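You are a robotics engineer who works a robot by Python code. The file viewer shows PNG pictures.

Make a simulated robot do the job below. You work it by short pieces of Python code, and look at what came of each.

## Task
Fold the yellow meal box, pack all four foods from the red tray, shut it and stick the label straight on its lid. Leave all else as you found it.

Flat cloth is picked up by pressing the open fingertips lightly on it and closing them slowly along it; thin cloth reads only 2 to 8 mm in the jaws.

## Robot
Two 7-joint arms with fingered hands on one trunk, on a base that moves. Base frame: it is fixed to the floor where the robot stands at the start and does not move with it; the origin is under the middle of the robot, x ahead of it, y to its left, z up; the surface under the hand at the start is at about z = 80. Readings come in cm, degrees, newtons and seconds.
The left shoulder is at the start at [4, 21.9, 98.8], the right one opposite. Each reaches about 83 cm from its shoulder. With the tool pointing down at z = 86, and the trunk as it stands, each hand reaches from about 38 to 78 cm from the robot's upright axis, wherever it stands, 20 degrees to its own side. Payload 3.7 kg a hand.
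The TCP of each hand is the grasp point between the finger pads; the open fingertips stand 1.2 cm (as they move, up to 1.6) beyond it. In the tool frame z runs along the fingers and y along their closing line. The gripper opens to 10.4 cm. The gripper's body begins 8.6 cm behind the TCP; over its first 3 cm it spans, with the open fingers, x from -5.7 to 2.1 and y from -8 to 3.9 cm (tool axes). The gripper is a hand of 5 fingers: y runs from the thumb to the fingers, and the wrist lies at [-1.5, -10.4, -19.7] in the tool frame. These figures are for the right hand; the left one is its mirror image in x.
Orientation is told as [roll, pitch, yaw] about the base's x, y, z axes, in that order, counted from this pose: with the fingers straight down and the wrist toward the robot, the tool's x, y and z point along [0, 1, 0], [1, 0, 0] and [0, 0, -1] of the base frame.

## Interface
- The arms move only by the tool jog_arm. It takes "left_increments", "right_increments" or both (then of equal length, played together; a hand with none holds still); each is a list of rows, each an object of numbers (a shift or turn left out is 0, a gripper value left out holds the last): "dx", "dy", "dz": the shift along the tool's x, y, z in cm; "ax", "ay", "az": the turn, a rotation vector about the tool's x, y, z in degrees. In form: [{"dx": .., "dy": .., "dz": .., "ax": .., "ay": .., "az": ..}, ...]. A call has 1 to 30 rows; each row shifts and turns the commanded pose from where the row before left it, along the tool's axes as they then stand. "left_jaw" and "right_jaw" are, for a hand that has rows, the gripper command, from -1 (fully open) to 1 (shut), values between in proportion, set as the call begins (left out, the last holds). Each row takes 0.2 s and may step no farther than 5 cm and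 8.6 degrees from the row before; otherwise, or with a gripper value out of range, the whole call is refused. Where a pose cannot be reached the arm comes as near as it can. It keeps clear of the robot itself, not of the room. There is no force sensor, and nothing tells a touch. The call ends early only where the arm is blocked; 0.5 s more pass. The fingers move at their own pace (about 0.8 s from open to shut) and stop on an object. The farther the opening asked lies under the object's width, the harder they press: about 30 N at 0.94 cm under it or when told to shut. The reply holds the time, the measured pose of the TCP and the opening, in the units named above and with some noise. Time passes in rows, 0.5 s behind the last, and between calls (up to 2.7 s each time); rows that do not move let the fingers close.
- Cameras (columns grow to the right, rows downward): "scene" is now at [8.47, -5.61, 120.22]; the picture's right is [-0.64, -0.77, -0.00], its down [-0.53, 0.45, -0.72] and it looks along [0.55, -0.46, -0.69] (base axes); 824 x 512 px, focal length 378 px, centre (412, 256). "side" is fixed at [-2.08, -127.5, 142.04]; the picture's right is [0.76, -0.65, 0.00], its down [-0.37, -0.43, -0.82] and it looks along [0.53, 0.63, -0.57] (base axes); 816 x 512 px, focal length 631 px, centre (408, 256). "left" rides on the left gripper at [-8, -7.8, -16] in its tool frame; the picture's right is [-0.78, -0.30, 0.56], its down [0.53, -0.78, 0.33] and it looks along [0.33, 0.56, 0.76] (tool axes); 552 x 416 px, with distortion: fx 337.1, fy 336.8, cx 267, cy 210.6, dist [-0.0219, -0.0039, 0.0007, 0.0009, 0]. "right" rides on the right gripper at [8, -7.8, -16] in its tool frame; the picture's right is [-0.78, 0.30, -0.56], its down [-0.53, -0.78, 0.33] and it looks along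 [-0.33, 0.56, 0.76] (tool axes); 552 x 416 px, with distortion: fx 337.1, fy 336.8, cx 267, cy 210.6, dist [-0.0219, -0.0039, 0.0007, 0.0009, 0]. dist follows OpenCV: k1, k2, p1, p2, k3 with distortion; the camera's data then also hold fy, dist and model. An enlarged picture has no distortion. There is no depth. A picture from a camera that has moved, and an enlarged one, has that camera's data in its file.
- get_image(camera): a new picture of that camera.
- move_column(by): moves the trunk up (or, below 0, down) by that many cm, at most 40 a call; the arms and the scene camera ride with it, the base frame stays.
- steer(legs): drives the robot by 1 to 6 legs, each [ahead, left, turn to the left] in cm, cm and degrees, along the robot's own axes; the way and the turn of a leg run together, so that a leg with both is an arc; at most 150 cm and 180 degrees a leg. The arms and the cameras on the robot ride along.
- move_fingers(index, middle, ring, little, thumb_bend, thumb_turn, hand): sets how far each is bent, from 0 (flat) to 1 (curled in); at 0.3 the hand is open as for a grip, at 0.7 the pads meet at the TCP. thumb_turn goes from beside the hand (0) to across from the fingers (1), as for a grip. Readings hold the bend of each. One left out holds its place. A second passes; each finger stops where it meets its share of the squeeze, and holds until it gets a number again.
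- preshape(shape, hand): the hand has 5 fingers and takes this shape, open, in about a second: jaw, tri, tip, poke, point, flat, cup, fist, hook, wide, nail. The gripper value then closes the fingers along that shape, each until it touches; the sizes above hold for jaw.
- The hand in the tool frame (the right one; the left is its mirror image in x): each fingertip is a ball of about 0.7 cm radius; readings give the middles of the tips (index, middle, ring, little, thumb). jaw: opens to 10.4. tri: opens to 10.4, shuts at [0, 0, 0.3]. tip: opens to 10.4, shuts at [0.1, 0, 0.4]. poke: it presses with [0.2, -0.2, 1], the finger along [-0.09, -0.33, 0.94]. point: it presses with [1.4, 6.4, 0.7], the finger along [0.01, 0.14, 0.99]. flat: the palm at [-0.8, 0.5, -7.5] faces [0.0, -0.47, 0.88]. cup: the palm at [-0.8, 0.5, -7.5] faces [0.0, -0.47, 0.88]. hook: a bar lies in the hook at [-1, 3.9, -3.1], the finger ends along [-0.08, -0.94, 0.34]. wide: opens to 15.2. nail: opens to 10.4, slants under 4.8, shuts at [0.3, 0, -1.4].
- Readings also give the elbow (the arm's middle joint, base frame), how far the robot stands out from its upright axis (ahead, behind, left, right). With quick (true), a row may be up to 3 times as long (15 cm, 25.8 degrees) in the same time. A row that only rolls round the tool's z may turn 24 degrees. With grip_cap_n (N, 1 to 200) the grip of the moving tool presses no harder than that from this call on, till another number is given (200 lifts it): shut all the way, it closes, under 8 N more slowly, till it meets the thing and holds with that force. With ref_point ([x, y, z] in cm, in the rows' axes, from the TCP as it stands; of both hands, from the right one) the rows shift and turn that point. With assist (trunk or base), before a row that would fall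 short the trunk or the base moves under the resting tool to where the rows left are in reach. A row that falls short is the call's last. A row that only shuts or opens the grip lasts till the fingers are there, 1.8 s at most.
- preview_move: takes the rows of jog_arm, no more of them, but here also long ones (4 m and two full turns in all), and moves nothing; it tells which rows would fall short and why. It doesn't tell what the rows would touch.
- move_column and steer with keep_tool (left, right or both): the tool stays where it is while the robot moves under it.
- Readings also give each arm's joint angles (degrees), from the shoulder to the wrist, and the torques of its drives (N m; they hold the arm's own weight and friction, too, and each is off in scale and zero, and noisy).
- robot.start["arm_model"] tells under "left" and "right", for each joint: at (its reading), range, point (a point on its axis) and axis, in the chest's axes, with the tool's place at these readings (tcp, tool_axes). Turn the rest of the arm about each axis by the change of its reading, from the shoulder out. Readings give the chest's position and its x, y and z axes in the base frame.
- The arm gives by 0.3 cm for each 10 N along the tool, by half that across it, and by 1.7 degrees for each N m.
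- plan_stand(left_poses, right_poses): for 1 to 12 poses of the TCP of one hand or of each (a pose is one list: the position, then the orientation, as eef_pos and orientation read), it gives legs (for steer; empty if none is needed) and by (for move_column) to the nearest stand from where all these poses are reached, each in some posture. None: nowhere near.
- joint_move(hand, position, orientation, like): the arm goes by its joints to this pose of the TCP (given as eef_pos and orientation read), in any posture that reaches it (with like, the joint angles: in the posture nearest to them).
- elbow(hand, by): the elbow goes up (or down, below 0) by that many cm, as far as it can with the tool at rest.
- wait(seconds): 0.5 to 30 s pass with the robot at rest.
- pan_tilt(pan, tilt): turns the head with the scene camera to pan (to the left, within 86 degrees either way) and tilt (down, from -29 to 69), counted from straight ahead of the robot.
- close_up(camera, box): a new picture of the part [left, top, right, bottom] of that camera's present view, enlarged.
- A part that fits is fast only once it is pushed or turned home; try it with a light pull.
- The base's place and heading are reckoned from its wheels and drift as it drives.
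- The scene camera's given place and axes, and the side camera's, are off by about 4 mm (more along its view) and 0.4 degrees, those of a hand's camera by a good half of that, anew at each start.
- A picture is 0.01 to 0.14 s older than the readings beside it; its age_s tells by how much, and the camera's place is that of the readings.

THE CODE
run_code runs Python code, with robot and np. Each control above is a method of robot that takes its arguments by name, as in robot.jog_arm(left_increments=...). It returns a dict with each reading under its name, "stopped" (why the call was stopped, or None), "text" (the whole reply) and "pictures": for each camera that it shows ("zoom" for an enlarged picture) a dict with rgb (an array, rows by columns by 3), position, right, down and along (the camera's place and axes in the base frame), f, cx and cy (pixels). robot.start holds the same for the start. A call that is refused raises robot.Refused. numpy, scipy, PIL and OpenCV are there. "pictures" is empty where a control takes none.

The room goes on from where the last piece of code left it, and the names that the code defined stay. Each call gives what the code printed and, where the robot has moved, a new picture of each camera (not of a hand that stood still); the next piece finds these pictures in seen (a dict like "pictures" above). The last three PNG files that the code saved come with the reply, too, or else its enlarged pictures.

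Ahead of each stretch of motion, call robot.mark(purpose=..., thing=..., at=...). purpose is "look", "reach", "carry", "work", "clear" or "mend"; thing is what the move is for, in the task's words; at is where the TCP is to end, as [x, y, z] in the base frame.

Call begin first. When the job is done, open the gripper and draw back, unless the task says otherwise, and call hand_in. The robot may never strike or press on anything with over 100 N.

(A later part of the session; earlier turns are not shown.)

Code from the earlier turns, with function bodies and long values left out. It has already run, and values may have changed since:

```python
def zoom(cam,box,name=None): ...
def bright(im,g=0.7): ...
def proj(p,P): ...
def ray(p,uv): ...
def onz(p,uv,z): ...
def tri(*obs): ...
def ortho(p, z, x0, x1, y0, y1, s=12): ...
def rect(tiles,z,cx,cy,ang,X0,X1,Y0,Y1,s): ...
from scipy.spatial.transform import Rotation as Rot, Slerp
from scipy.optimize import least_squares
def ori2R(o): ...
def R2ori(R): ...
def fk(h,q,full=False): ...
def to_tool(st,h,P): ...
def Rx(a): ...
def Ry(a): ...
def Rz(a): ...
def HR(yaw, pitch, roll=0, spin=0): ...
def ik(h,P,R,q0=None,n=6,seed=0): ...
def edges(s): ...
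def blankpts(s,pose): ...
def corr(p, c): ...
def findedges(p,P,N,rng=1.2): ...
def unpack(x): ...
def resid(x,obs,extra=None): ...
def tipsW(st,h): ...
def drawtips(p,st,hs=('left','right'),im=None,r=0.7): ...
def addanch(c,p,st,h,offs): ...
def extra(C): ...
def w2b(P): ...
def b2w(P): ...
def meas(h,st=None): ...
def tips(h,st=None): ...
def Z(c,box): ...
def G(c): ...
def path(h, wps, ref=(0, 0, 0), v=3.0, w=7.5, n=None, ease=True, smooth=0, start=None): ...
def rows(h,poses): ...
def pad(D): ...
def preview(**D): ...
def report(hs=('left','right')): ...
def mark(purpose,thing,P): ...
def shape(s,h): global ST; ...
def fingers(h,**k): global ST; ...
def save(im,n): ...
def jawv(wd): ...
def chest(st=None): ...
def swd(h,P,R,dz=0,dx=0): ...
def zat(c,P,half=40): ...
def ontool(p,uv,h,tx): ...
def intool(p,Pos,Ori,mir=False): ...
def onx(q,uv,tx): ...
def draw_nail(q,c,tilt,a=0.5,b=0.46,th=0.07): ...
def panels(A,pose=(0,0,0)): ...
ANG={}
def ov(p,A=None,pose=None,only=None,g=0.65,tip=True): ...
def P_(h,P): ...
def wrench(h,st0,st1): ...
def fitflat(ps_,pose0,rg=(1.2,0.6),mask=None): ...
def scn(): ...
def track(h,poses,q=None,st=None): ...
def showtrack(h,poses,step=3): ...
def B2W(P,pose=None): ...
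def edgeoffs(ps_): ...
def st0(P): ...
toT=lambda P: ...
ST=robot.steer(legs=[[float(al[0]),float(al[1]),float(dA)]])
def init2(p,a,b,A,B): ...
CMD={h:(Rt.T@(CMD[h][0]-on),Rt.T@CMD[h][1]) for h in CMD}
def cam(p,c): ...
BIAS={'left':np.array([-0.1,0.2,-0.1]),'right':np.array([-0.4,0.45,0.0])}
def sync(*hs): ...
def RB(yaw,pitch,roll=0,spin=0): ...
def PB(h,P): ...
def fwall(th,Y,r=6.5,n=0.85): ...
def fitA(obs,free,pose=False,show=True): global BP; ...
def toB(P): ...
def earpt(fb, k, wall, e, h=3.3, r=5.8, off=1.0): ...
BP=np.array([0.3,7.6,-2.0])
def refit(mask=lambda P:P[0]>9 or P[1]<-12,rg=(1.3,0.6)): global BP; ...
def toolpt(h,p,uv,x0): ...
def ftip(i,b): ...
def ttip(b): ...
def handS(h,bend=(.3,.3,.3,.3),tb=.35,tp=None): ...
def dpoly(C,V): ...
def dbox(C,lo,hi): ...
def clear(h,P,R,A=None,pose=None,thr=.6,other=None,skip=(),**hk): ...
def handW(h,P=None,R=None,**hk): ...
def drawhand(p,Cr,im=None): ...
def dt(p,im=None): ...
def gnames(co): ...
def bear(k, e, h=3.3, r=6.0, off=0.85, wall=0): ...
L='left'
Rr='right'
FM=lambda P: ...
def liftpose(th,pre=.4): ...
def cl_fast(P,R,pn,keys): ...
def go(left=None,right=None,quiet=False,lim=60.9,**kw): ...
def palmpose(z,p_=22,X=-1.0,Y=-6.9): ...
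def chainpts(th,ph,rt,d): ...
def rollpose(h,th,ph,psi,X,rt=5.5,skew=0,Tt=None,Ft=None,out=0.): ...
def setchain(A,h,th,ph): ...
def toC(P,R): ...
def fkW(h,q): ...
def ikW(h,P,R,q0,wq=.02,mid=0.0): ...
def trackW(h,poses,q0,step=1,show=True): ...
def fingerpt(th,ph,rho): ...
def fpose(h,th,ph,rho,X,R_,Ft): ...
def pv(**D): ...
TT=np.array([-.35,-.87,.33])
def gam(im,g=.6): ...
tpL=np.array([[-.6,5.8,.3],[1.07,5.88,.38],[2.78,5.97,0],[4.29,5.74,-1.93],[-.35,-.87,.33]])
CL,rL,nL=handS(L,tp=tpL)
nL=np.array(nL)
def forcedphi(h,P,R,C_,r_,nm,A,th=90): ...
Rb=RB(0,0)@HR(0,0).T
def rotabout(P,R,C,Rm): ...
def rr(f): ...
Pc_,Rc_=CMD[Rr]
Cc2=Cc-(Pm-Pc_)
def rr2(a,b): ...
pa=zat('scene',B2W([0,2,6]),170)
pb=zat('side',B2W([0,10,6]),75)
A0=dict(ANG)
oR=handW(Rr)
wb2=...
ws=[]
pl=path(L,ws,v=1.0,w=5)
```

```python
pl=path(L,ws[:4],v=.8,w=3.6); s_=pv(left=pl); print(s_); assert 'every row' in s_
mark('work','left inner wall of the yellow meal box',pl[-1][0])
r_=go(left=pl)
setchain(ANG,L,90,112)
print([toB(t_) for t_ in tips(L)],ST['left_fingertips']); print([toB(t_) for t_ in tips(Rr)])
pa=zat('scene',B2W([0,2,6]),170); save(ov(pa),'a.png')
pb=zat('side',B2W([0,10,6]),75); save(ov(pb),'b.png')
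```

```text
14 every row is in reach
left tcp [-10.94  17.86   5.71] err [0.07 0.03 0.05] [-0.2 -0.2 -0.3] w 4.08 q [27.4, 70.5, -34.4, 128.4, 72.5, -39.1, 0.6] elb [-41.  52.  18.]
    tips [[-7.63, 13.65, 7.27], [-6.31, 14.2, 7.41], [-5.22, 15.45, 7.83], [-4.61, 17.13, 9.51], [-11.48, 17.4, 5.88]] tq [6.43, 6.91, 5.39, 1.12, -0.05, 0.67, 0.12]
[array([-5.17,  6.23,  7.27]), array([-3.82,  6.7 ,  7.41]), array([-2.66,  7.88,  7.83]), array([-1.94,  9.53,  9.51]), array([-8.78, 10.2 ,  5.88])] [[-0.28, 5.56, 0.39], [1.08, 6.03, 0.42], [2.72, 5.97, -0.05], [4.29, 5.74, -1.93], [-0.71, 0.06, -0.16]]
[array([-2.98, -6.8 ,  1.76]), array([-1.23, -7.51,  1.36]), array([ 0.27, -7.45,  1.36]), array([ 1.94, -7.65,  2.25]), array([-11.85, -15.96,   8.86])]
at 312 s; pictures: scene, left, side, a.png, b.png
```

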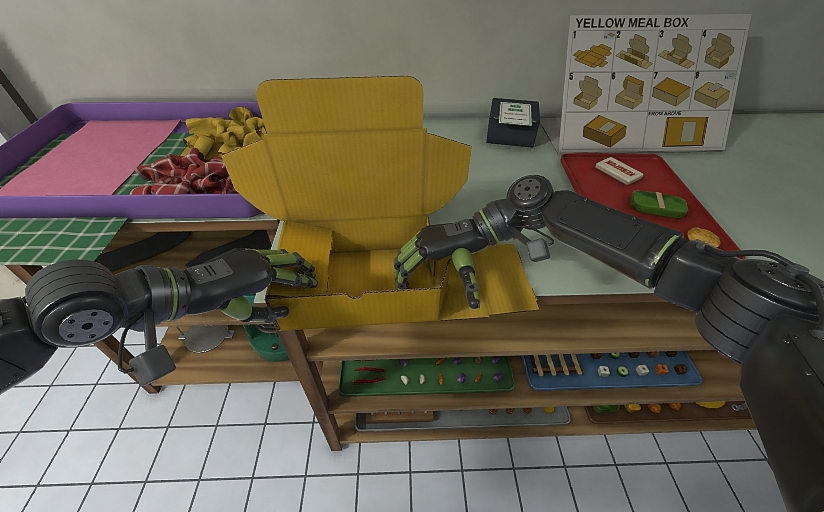

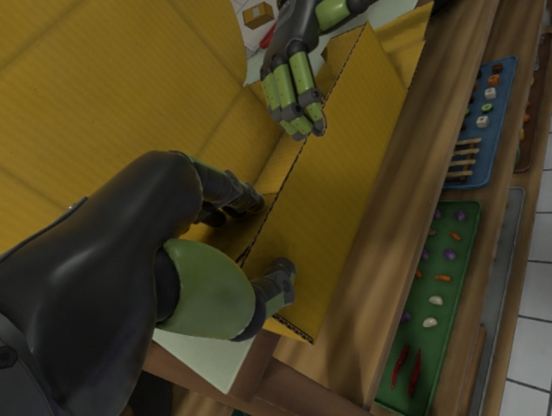

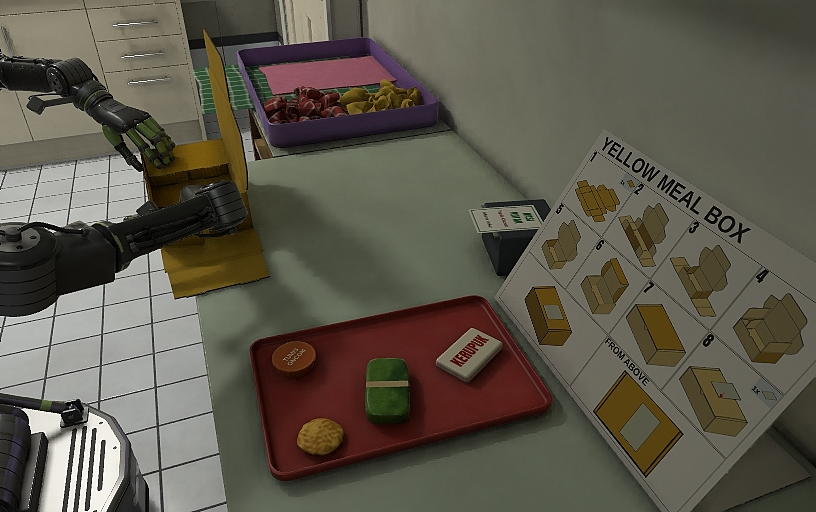

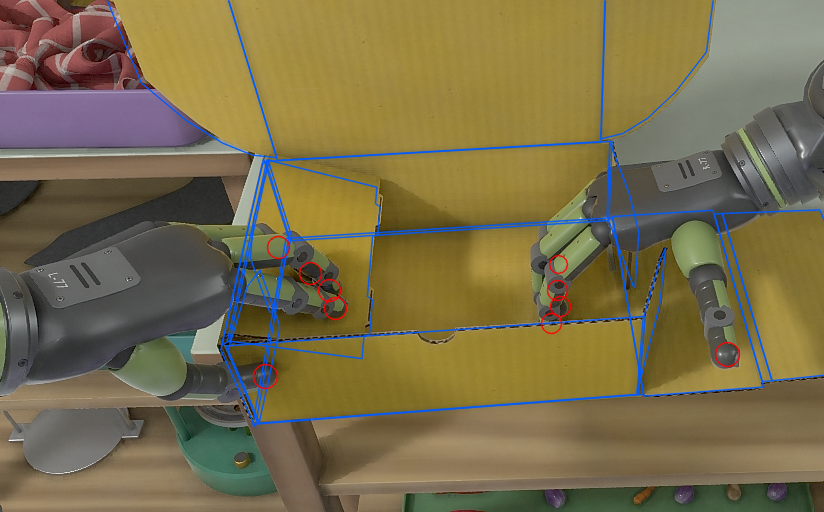

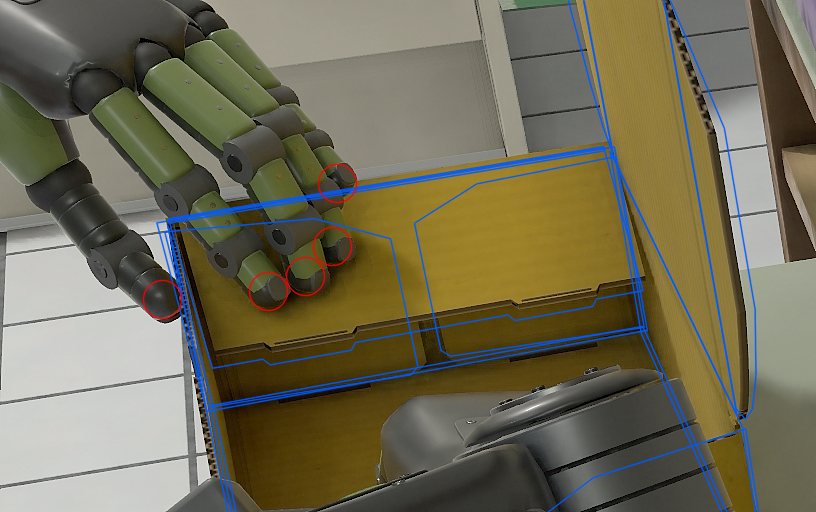

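```python
BIAS[L]=np.array([0.05,.05,0.])
A0=dict(ANG)
wb3=[((-9.15,11.1,4.8),-48,9,3),((-9.15,11.2,4.3),-45,0,6),((-9.15,11.6,3.6),-42,-3,8)]
ws=[]
for T_,yw,pt,ro in wb3:
    R_=RB(yw,pt,ro); P_i=B2W(T_)-R_@TT; ws.append((P_i-BIAS[L],R_))
    ph,who=forcedphi(L,P_i,R_,CL,rL,nL,A0); setchain(A0,L,90,ph or 45)
    print(T_,'phi',ph,who,'ring',toB(P_i+R_@tpL[2]),'little',toB(P_i+R_@tpL[3]),round(swd(L,P_i,R_),1),clear(L,P_i,R_,A0,tp=tpL,other=oR,thr=.3))
pl=path(L,ws,v=.7,w=4); s_=pv(left=pl); print(s_); assert 'every row' in s_
mark('work','left inner wall of the yellow meal box',pl[-1][0])
r_=go(left=pl)
setchain(ANG,L,90,ph)
print([toB(t_) for t_ in tips(L)],ST['left_fingertips']); print([toB(t_) for t_ in tips(Rr)])
pa=zat('scene',B2W([0,2,6]),170); save(ov(pa),'a.png')
pb=zat('side',B2W([0,10,6]),75); save(ov(pb),'b.png')
```

```text
(-9.15, 11.1, 4.8) phi 128 ringtip ring [-2.4   8.16  6.36] little [-1.7  9.5  8.3] 29.4 {'f:thumbtip': 0.29, 'il:ringtip': 0.01}
(-9.15, 11.2, 4.3) phi 146 ringtip ring [-2.14  8.54  4.96] little [-1.38  9.62  7.03] 29.9 {'f:thumbtip': 0.29, 'il:ringtip': 0.14}
(-9.15, 11.6, 3.6) phi 162 littletip ring [-1.98  9.32  4.01] little [-1.26 10.32  6.14] 29.9 {'f:thumbtip': 0.28, 'fl:thumbtip': 0.18, 'sl:thumb': 0.3, 'sl:thumbtip': 0.18, 'ol:little': 0.07, 'il:little': 0.05, 'il:littletip': 0.02}
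8 every row is in reach
left tcp [-10.91  18.31   4.16] err [ 0.18 -0.1   0.23] [-0.3 -0.1 -0.2] w 4.06 q [45.3, 54.4, -44.6, 129.6, 54.3, -81.0, 20.8] elb [-33.  47.  15.]
    tips [[-6.86, 14.76, 3.48], [-5.5, 15.46, 3.61], [-4.68, 17.2, 4.12], [-3.85, 17.8, 6.38], [-11.46, 17.77, 4.27]] tq [7.91, 5.41, 5.21, 1.01, -0.46, -0.03, 0.15]
[array([-4.33,  7.29,  3.48]), array([-2.94,  7.91,  3.61]), array([-2.01,  9.6 ,  4.12]), array([-1.15, 10.15,  6.38]), array([-8.74, 10.57,  4.27])] [[-0.32, 5.41, 0.39], [1.08, 6.03, 0.42], [3.0, 5.57, 0.19], [4.29, 5.74, -1.93], [-0.74, -0.1, -0.21]]
[array([-2.97, -6.8 ,  1.79]), array([-1.34, -7.35,  1.21]), array([ 0.28, -7.45,  1.4 ]), array([ 1.95, -7.65,  2.28]), array([-11.84, -16.  ,   8.84])]
at 315 s; pictures: scene, left, side, a.png, b.png
```

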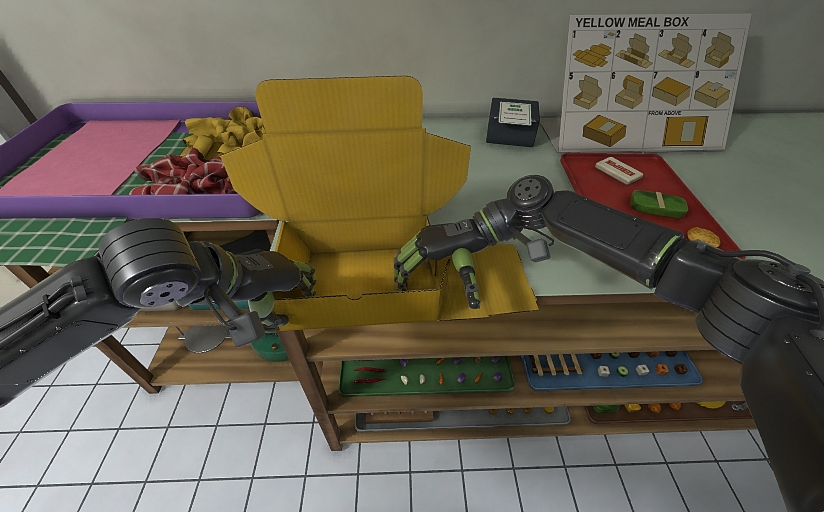

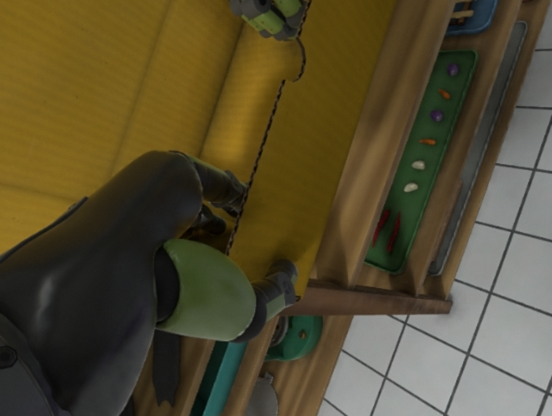

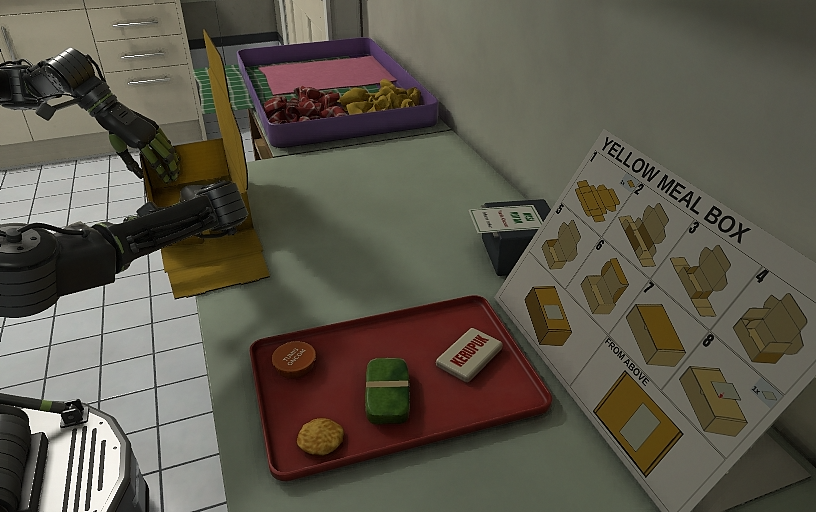

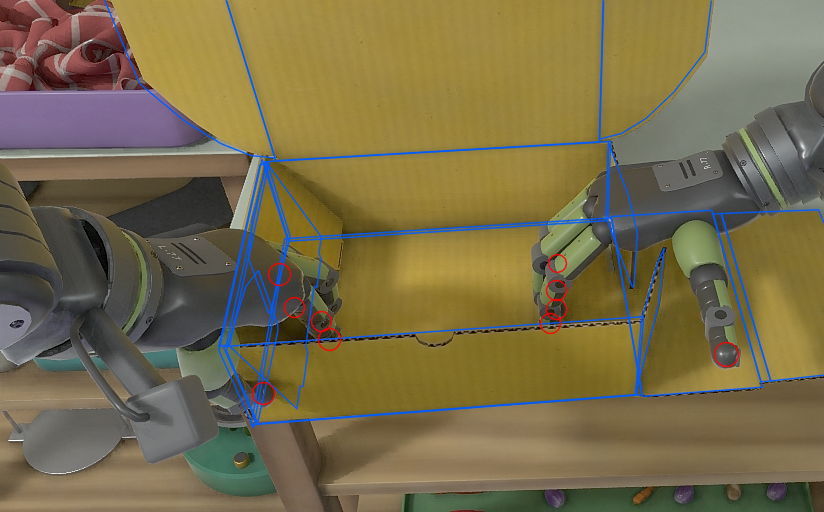

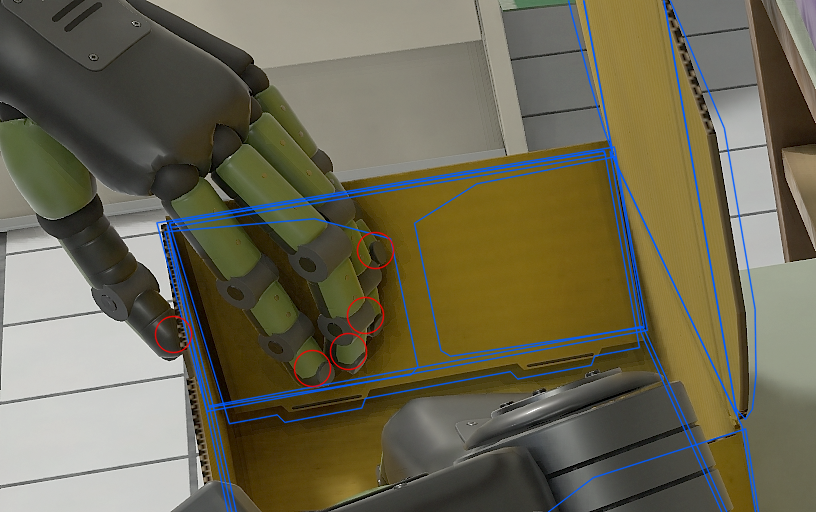

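```python
ws=[(PB(L,T_)-RB(yw,pt,ro)@TT,RB(yw,pt,ro)) for T_,yw,pt,ro in (((-9.15,12.2,3.0),-43,-3,8),((-9.15,12.9,2.6),-43,-2,8))]
pl=path(L,ws,v=.4,w=3)
mark('work','left inner wall of the yellow meal box',pl[-1][0])
r_=go(left=pl)
print([k for k in r_ if k not in ST or True][-8:]); print(r_['text'][-300:])
setchain(ANG,L,90,172)
print([toB(t_) for t_ in tips(L)],ST['left_fingertips']); print([toB(t_) for t_ in tips(Rr)])
pa=zat('scene',B2W([0,2,6]),170); save(ov(pa),'a.png')
pb=zat('side',B2W([0,10,5]),65); save(ov(pb),'b.png')
```

```text
left tcp [-10.82  19.26   3.08] err [ 0.36 -0.43  0.13] [ 0.3 -0.5 -1.1] w 4.13 q [42.4, 57.5, -44.1, 129.1, 54.5, -75.9, 17.1] elb [-35.  49.  15.]
    tips [[-6.88, 15.57, 2.48], [-5.72, 16.54, 2.67], [-4.5, 17.67, 3.22], [-3.39, 18.01, 5.84], [-11.37, 18.83, 3.18]] tq [7.19, 7.8, 4.76, -0.15, -0.55, -1.53, 0.42]
["left joints allow a turn about the tool's z of", 'trunk travel left (down, up)', 'robot x, y, heading', 'stands out', 'chest position', 'chest axes', 'head pan, tilt', 'pictures']
: [210.0, -60.0]
trunk travel left (down, up): [-31.5, 15.7]
robot x, y, heading: [-15.04, -7.72, -21.8]
stands out: [60.5, 39.3, 55.4, 42.0]
chest position: [-15.17, -7.7, 107.63]
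chest axes: [[0.9287, -0.3709, 0.0001], [0.3709, 0.9287, 0.0007], [-0.0004, -0.0006, 1.0]]
head pan, tilt: [-0.1, 45.9]
[array([-4.31,  8.1 ,  2.48]), array([-3.09,  9.  ,  2.67]), array([-1.8 , 10.05,  3.22]), array([-0.68, 10.33,  5.84]), array([-8.59, 11.62,  3.18])] [[-0.32, 5.41, 0.39], [1.19, 5.66, 0.41], [2.9, 5.84, 0.11], [4.26, 6.38, -2.36], [-0.66, -0.14, -0.2]]
[array([-2.82, -6.97,  1.57]), array([-1.37, -7.5 ,  1.09]), array([ 0.44, -7.62,  1.18]), array([ 2.1 , -7.82,  2.07]), array([-11.71, -16.16,   8.61])]
at 317 s; pictures: scene, left, side, a.png, b.png
```

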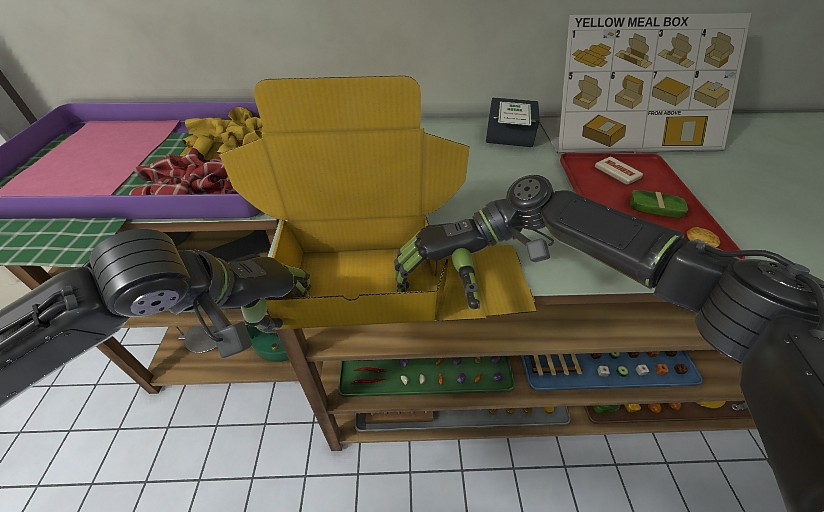

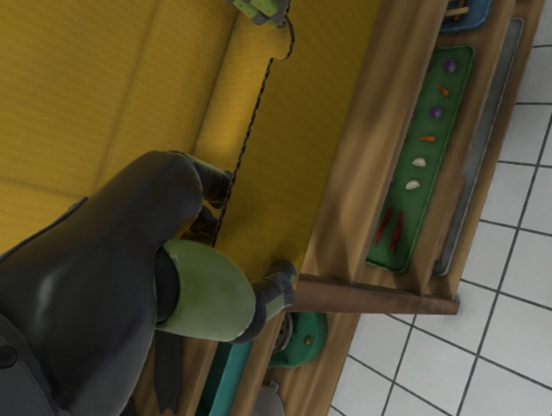

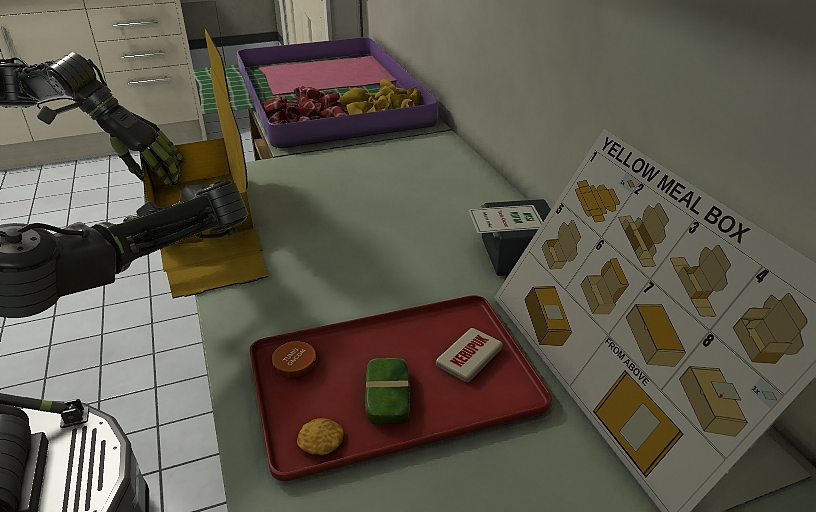

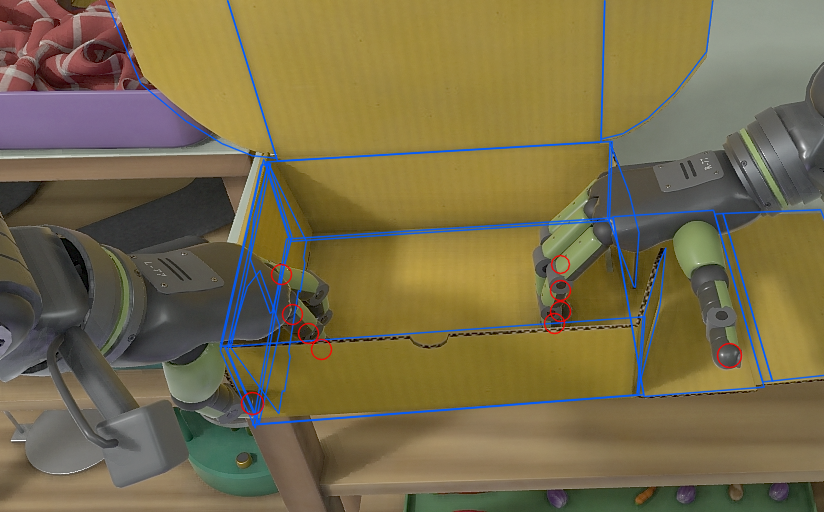

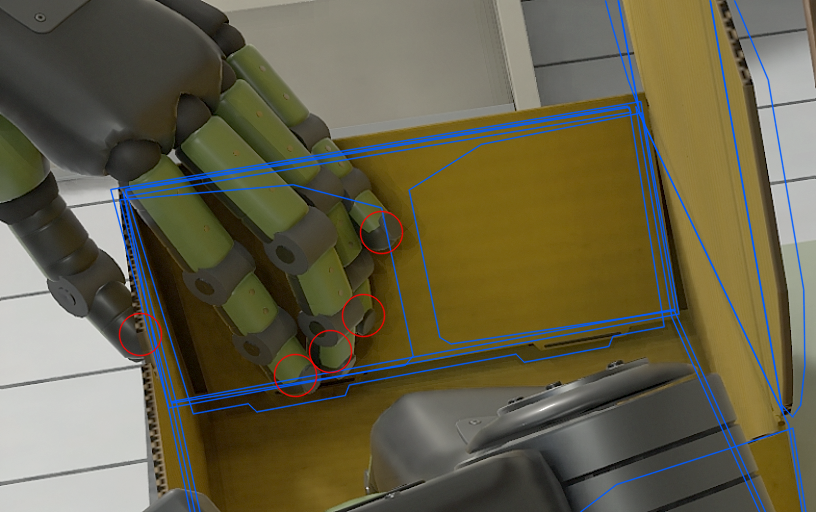

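```python
pa=zat('scene',B2W([0,-8,3]),150); pb=zat('side',B2W([0,-18,0]),70)
BP[1]+=.35
save(ov(pa,only=['base','f','b','sr','ir'],tip=False),'a.png'); save(ov(pb,only=['base','f','b','sr','ir'],tip=False),'b.png')
B0=BP.copy(); refit(mask=lambda P:(P[1]<-13 and P[0]<8),rg=(1.0,.6)); BP[:]=B0
```

```text
fit [-2.02  8.05  2.35] 37 0.053000000000000005
at 317 s; pictures: a.png, b.png
```

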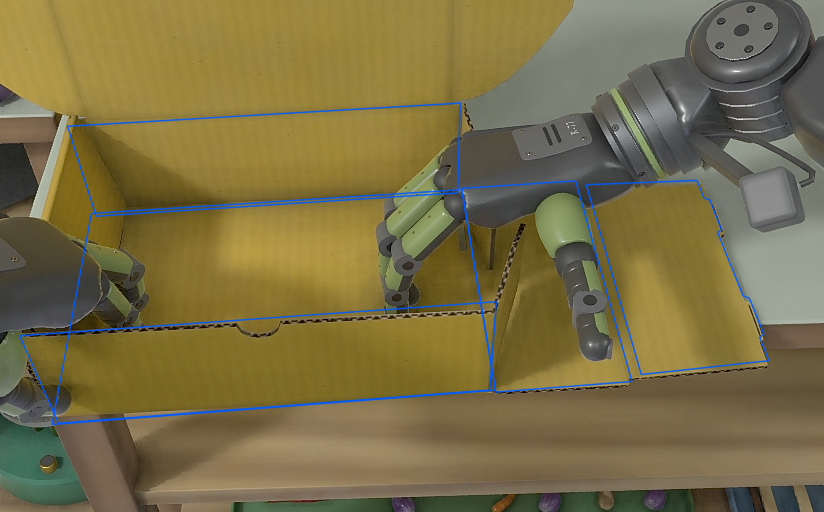

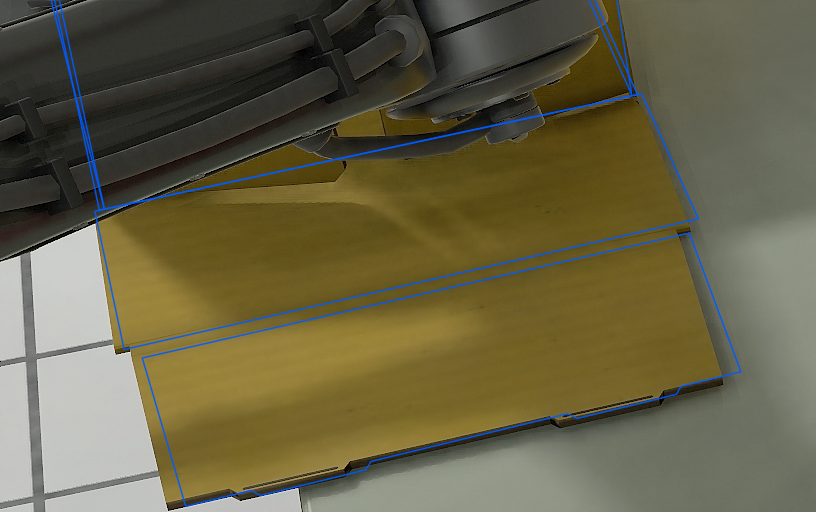

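```python
BP[:]=[-2.02,8.05,2.35]; ANG['f']=88.5
RG=tpL[2]; A0=dict(ANG); oR=handW(Rr)
print(toB(meas(L)[0]+meas(L)[1]@RG), toB(CMD[L][0]+CMD[L][1]@RG))
wa=[((-2.9,9.5,3.1),-46,-5,10),((-3.2,9.3,3.0),-55,-7,11),((-2.4,9.3,3.0),-66,-8,12),((-.6,9.3,2.9),-74,-8,12),((1.2,9.3,2.9),-78,-8,12)]
BIAS[L]=np.array([.1,.05,0.]); ws=[]
for T_,yw,pt,ro in wa:
    R_=RB(yw,pt,ro); P_i=B2W(T_)-R_@RG; ws.append((P_i-BIAS[L],R_))
    ph,who=forcedphi(L,P_i,R_,CL,rL,nL,A0); setchain(A0,L,90,ph or 45)
    print(T_,'phi',ph,who,'thumb',toB(P_i+R_@TT),'idx',toB(P_i+R_@tpL[0]),round(swd(L,P_i,R_),1),clear(L,P_i,R_,A0,tp=tpL,other=oR,thr=.4))
pl=path(L,ws,v=.8,w=4.5); print(len(pl),pv(left=pl))
print([round(min([9]+[v for k,v in clear(L,P_i+BIAS[L],R_i,A0,tp=tpL,thr=1).items() if 'th' in k]),2) for P_i,R_i in pl])
```

```text
[-2.08  9.52  3.3 ] [-2.38 10.09  3.13]
(-2.9, 9.5, 3.1) phi 172 little thumb [-9.9  12.25  2.82] idx [-5.39  7.36  2.23] 29.8 {'f:index': -0.19, 'fl:little': 0.01, 'sl:little': 0.35, 'ol:little': -0.09, 'il:little': 0.0, 'il:littletip': 0.26}
(-3.2, 9.3, 3.0) phi 162 ringtip thumb [-9.71 13.08  2.9 ] idx [-5.99  7.6   2.08] 30.8 {'f:index': -0.61, 'fl:little': 0.37, 'ol:little': 0.24, 'il:ring': 0.17, 'il:ringtip': 0.02, 'il:little': 0.16, 'il:littletip': 0.09}
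(-2.4, 9.3, 3.0) phi 162 ringtip thumb [-8.09 14.23  2.96] idx [-5.45  8.17  2.03] 33.2 {'f:index': -0.25, 'il:middletip': 0.29, 'il:ring': 0.14, 'il:ringtip': 0.02, 'il:little': 0.37, 'il:littletip': 0.32}
(-0.6, 9.3, 2.9) phi 164 ringtip thumb [-5.55 14.98  2.86] idx [-3.78  8.61  1.93] 36.6 {'il:middle': 0.38, 'il:middletip': 0.28, 'il:ring': 0.24, 'il:ringtip': 0.19}
(1.2, 9.3, 2.9) phi 164 middletip thumb [-3.34 15.31  2.86] idx [-2.02  8.83  1.93] 39.3 {'ol:ring': 0.34, 'il:indextip': 0.37, 'il:middle': 0.25, 'il:middletip': 0.17, 'il:ring': 0.23, 'il:ringtip': 0.19}
13 13 every row is in reach
[0.47, 0.72, 0.72, 0.73, 0.71, 9, 0.89, 0.94, 9, 9, 9, 9, 9]
at 317 s; pictures: scene, side
```

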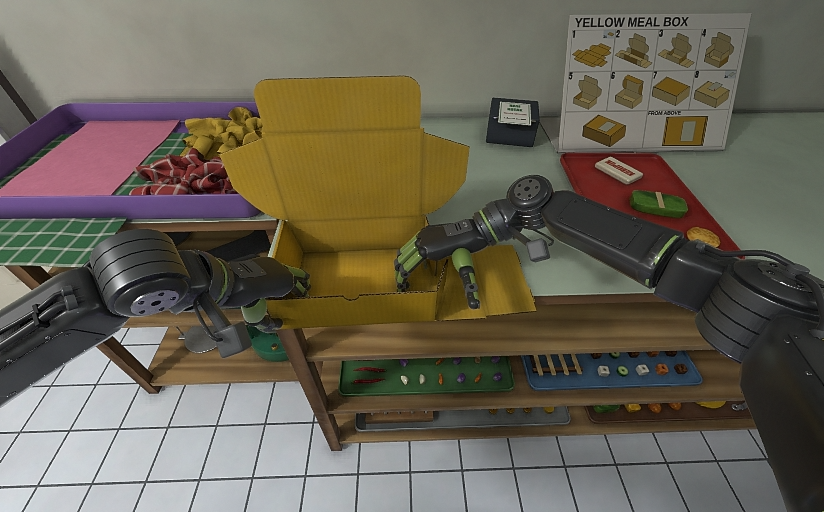

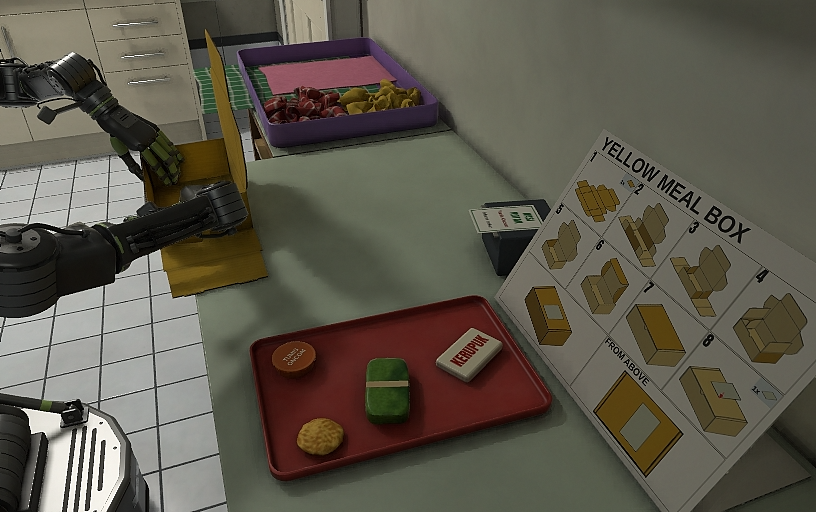

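```python
wa=[((-2.45,9.45,3.1),-47,-5,7),((-2.65,9.3,3.0),-56,-7,6),((-1.9,9.3,3.0),-66,-8,7),((-.3,9.3,2.9),-74,-8,9),((1.4,9.3,2.9),-80,-8,10)]
ws=[]
for T_,yw,pt,ro in wa:
    R_=RB(yw,pt,ro); P_i=B2W(T_)-R_@RG; ws.append((P_i-BIAS[L],R_))
    ph,who=forcedphi(L,P_i,R_,CL,rL,nL,A0); setchain(A0,L,90,ph or 45)
    print(T_,'phi',ph,who,'thumb',toB(P_i+R_@TT),{k:v for k,v in clear(L,P_i,R_,A0,tp=tpL,other=oR,thr=.4).items() if k[:2] not in('il',)})
pl=path(L,ws,v=.8,w=4.5); s_=pv(left=pl); assert 'every row' in s_
print([round(min([9]+[v for k,v in clear(L,P_i+BIAS[L],R_i,A0,tp=tpL,thr=1).items() if 'th' in k]),2) for P_i,R_i in pl])
mark('reach','left double wall of the yellow meal box',pl[-1][0])
r_=go(left=pl)
setchain(ANG,L,90,163)
print([toB(t_) for t_ in tips(L)],ST['left_fingertips']); print([toB(t_) for t_ in tips(Rr)])
pa=zat('scene',B2W([0,2,6]),170); save(ov(pa),'a.png')
pb=zat('side',B2W([0,10,5]),65); save(ov(pb),'b.png')
```

```text
(-2.45, 9.45, 3.1) phi 182 little thumb [-9.41 12.31  2.98] {'fl:little': 0.0, 'fl:thumbtip': 0.36, 'sl:little': 0.2, 'sl:thumbtip': 0.25, 'ol:little': -0.19}
(-2.65, 9.3, 3.0) phi 164 littletip thumb [-9.09 13.19  3.18] {'f:index': 0.3, 'fl:little': 0.24, 'ol:little': -0.03}
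(-1.9, 9.3, 3.0) phi 162 ringtip thumb [-7.58 14.24  3.24] {'ol:little': 0.19}
(-0.3, 9.3, 2.9) phi 164 ringtip thumb [-5.25 14.98  3.03] {'ol:ring': 0.35, 'ol:little': 0.32}
(1.4, 9.3, 2.9) phi 164 middletip thumb [-2.93 15.46  2.97] {'ol:ring': 0.28}
[0.27, 0.23, 0.24, 0.4, 0.59, 0.9, 9, 9, 9, 9, 9, 9, 9]
left tcp [-5.09 22.43  3.22] err [ 0.09 -0.08 -0.02] [-0.1  0.2 -0.1] w 4.35 q [52.2, 52.3, -45.1, 103.8, 80.7, -78.5, -38.3] elb [-31.  47.  16.]
    tips [[-3.92, 17.17, 2.0], [-2.62, 16.94, 2.18], [-1.3, 17.22, 2.84], [0.42, 17.23, 5.21], [-5.86, 22.62, 3.29]] tq [11.56, 3.0, 6.2, 1.8, -0.11, 1.12, 0.03]
[array([-1.53,  9.2 ,  2.  ]), array([-0.23,  8.9 ,  2.18]), array([1.1 , 9.14, 2.84]), array([2.81, 9.08, 5.21]), array([-3.24, 14.72,  3.29])] [[-0.18, 5.5, 0.45], [1.06, 6.01, 0.41], [2.5, 5.95, 0.0], [4.56, 6.02, -2.08], [-0.69, -0.37, -0.14]]
[array([-2.67, -7.08,  1.83]), array([-1.  , -8.25,  1.23]), array([ 0.59, -7.68,  1.43]), array([ 2.26, -7.86,  2.31]), array([-11.4 , -16.39,   8.91])]
at 321 s; pictures: scene, left, side, a.png, b.png
```

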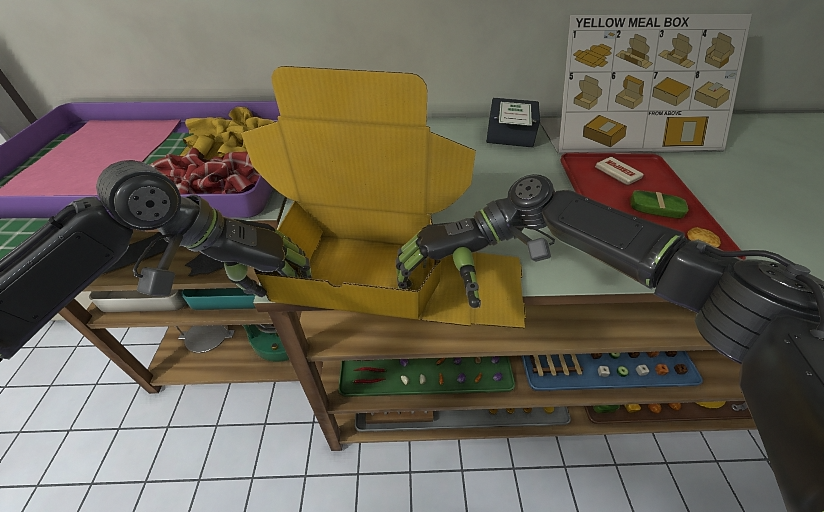

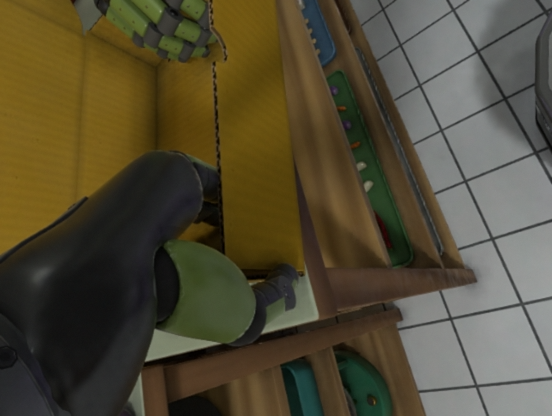

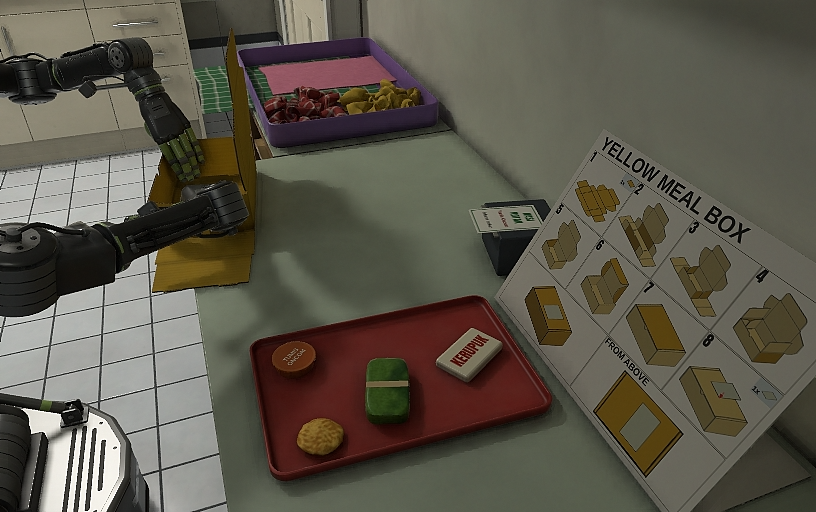

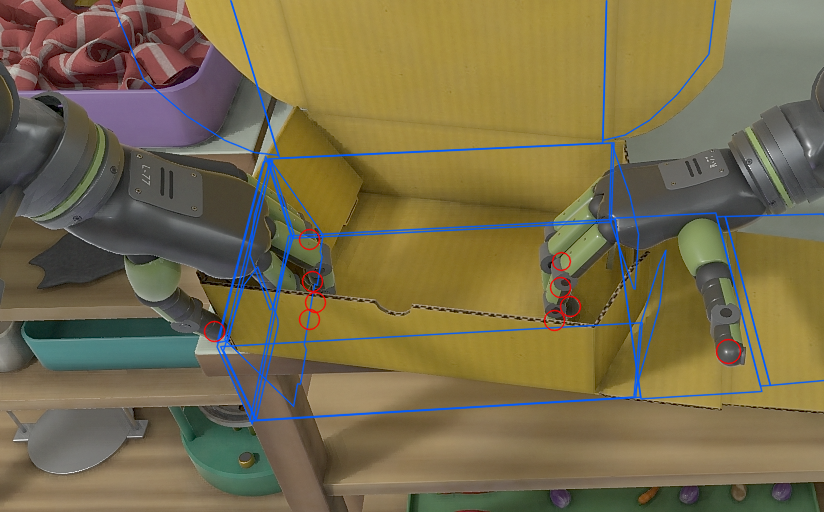

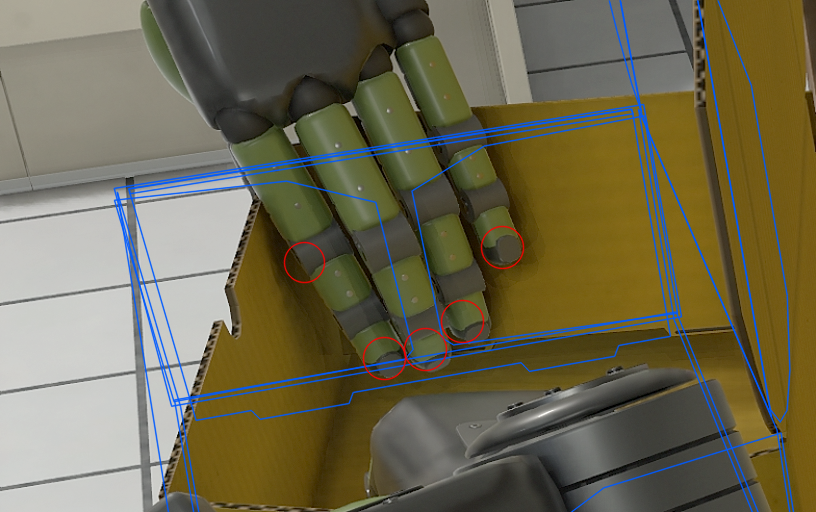

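```python
pa=zat('scene',B2W([0,-4,3]),170); pb=zat('side',B2W([-2,-18,0]),80)
save(pa['rgb'],'a.png'); save(pb['rgb'],'b.png')
pc=zat('left',meas(L)[0],90); save(dt(pc,gam(pc['rgb'])),'c.png')
```

```text
at 321 s; pictures: a.png, b.png, c.png
```

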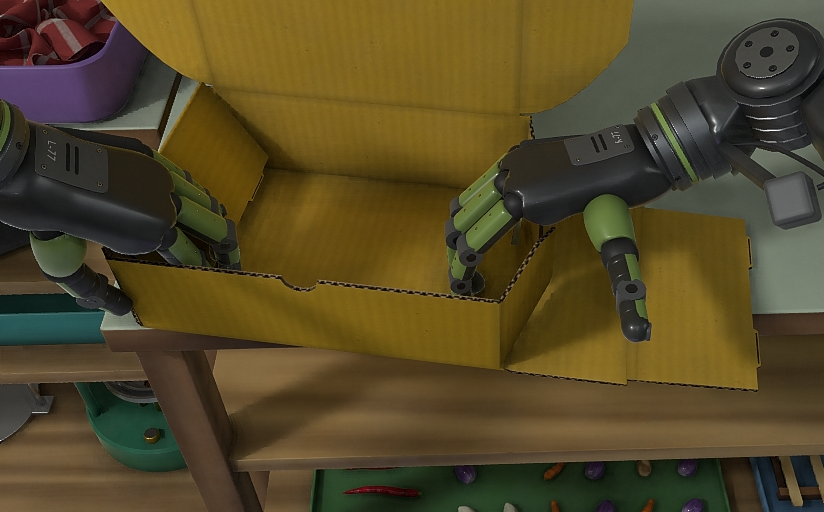

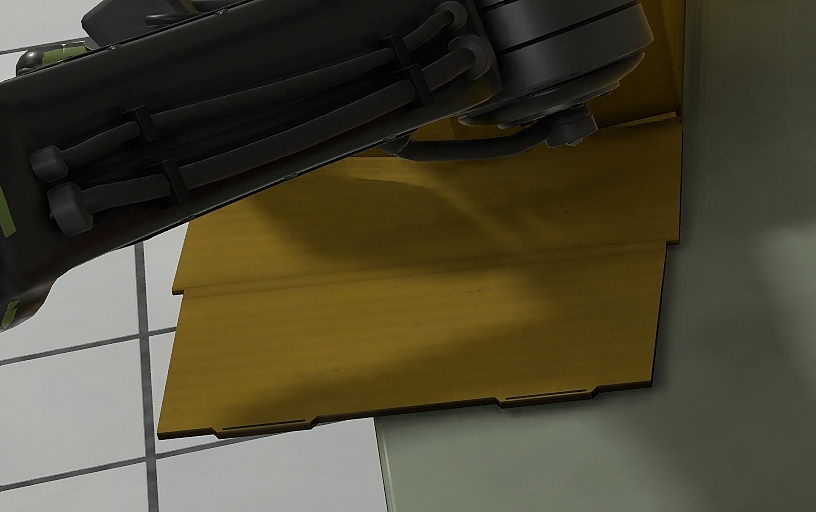

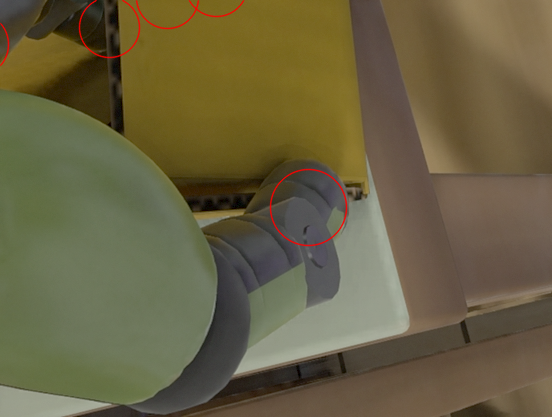

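```python
def fitpose(obs,x0_=None,show=True):
    # obs: (picture, uv, box point)
    def f(v): return np.concatenate([(np.array(proj(p_,B2W(Q_,v)))-uv_)/p_['f']*np.linalg.norm(B2W(Q_,v)-p_['position']) for p_,uv_,Q_ in obs])
    o_=least_squares(f,BP.copy() if x0_ is None else x0_); 
    if show: print('pose',o_.x,'res cm',np.round(o_.fun,2))
    return o_.x
BP[:]=fitpose([(pb,(158,434),[-7.6,-28.47,.28]),(pb,(652,382),[7.6,-28.47,.28]),(pb,(172,290),[-8.33,-20.4,.28]),(pb,(679,240),[8.33,-20.4,.28]),(pa,(757,388),[-7.6,-28.47,.28]),(pa,(502,369),[-8.33,-12.2,0]),(pa,(140,326),[-8.33,12.4,0])])
ANG['fr']=70
fitA([(pa,(501,301),'f',1,0),(pa,(108,252),'f',2,0)],['f'])
fitA([(pa,(532,115),'b',1,0),(pa,(208,84),'b',2,0)],['b'])
print([toB(t_) for t_ in tips(L)]); print([toB(t_) for t_ in tips(Rr)])
save(ov(pa),'a.png'); pb=zat('side',B2W([0,4,6]),110); save(ov(pb),'b.png')
```

```text
pose [  1.13   8.79 -10.35] res cm [ 0.02  0.03  0.07  0.05  0.05  0.05  0.15  0.05  0.02  0.17 -0.09  0.12
 -0.06 -0.01]
{'f': 84.5} [  1.13   8.79 -10.35] res 0.13
{'b': 89.0} [  1.13   8.79 -10.35] res 0.08
[array([-6.48,  7.34,  2.  ]), array([-5.15,  7.34,  2.18]), array([-3.91,  7.86,  2.84]), array([-2.22,  8.18,  5.21]), array([-9.36, 12.35,  3.29])]
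[array([-4.01, -8.78,  1.83]), array([-2.13, -9.56,  1.23]), array([-0.7 , -8.66,  1.43]), array([ 0.97, -8.46,  2.31]), array([-10.49, -19.79,   8.91])]
at 321 s; pictures: a.png, b.png
```

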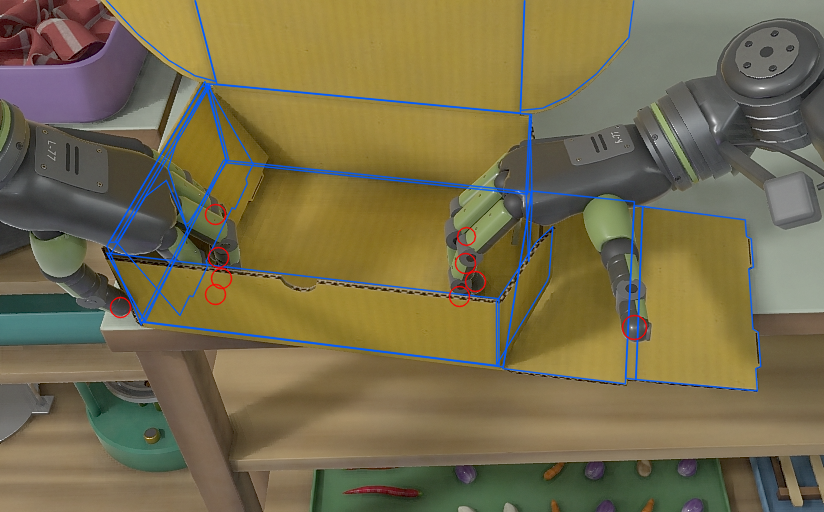

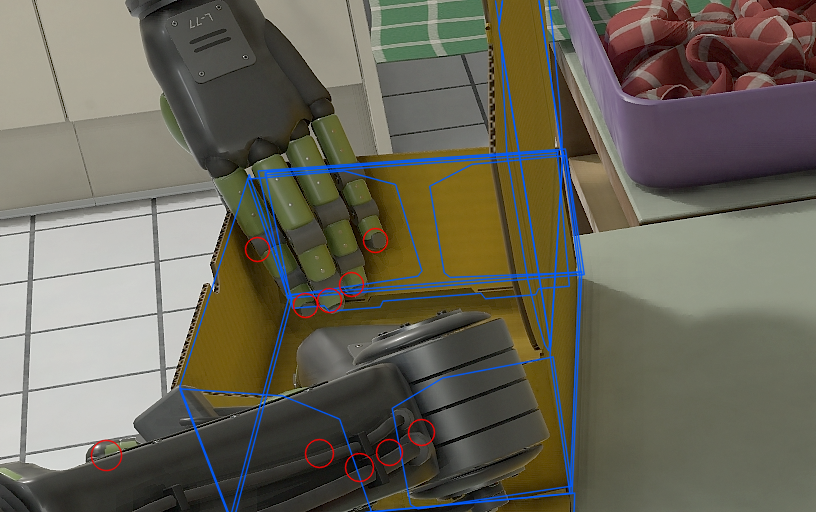

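```python
setchain(ANG,L,90,146); A0=dict(ANG); oR=handW(Rr); Rb=RB(0,0)@HR(0,0).T
print(toB(CMD[L][0]+CMD[L][1]@RG+BIAS[L]), toB(CMD[L][0]+CMD[L][1]@TT+BIAS[L]))
wa=[((-3.85,8.5,2.85),-70,-8,6),((-3.8,8.6,2.8),-76,-7,1),((-3.7,8.5,2.7),-83,-6,-4),((-3.5,8.3,2.6),-89,-5,-6)]
ws=[]
for T_,yw,pt,ro in wa:
    R_=RB(yw,pt,ro); P_i=B2W(T_)-R_@RG; ws.append((P_i-BIAS[L],R_))
    ph,who=forcedphi(L,P_i,R_,CL,rL,nL,A0); setchain(A0,L,90,ph or 45)
    print(T_,'phi',ph,who,'thumb',toB(P_i+R_@TT),'idx',toB(P_i+R_@tpL[0]),round(swd(L,P_i,R_),1),{k:v for k,v in clear(L,P_i,R_,A0,tp=tpL,other=oR,thr=.5).items() if k[:2] not in('il',)})
pl=path(L,ws,v=.6,w=4); print(len(pl),pv(left=pl))
```

```text
[-3.64  8.09  2.9 ] [-9.22 13.15  2.97]
(-3.85, 8.5, 2.85) phi 156 ringtip thumb [-9.17 13.82  3.14] idx [-7.05  7.56  2.22] 42.7 {'f:index': -0.51, 'f:indextip': 0.36}
(-3.8, 8.6, 2.8) phi 158 ringtip thumb [-8.5  14.47  3.25] idx [-7.12  7.98  2.46] 46.2 {'f:index': -0.04, 'f:indextip': 0.31}
(-3.7, 8.5, 2.7) phi 156 middletip thumb [-7.61 14.91  3.3 ] idx [-7.09  8.29  2.66] 49.8 {'f:index': 0.41, 'f:indextip': 0.36}
(-3.5, 8.3, 2.6) phi 156 middletip thumb [-6.7  15.09  3.19] idx [-6.89  8.44  2.67] 52.2 {}
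8 8 every row is in reach
at 321 s; pictures: scene, side
```

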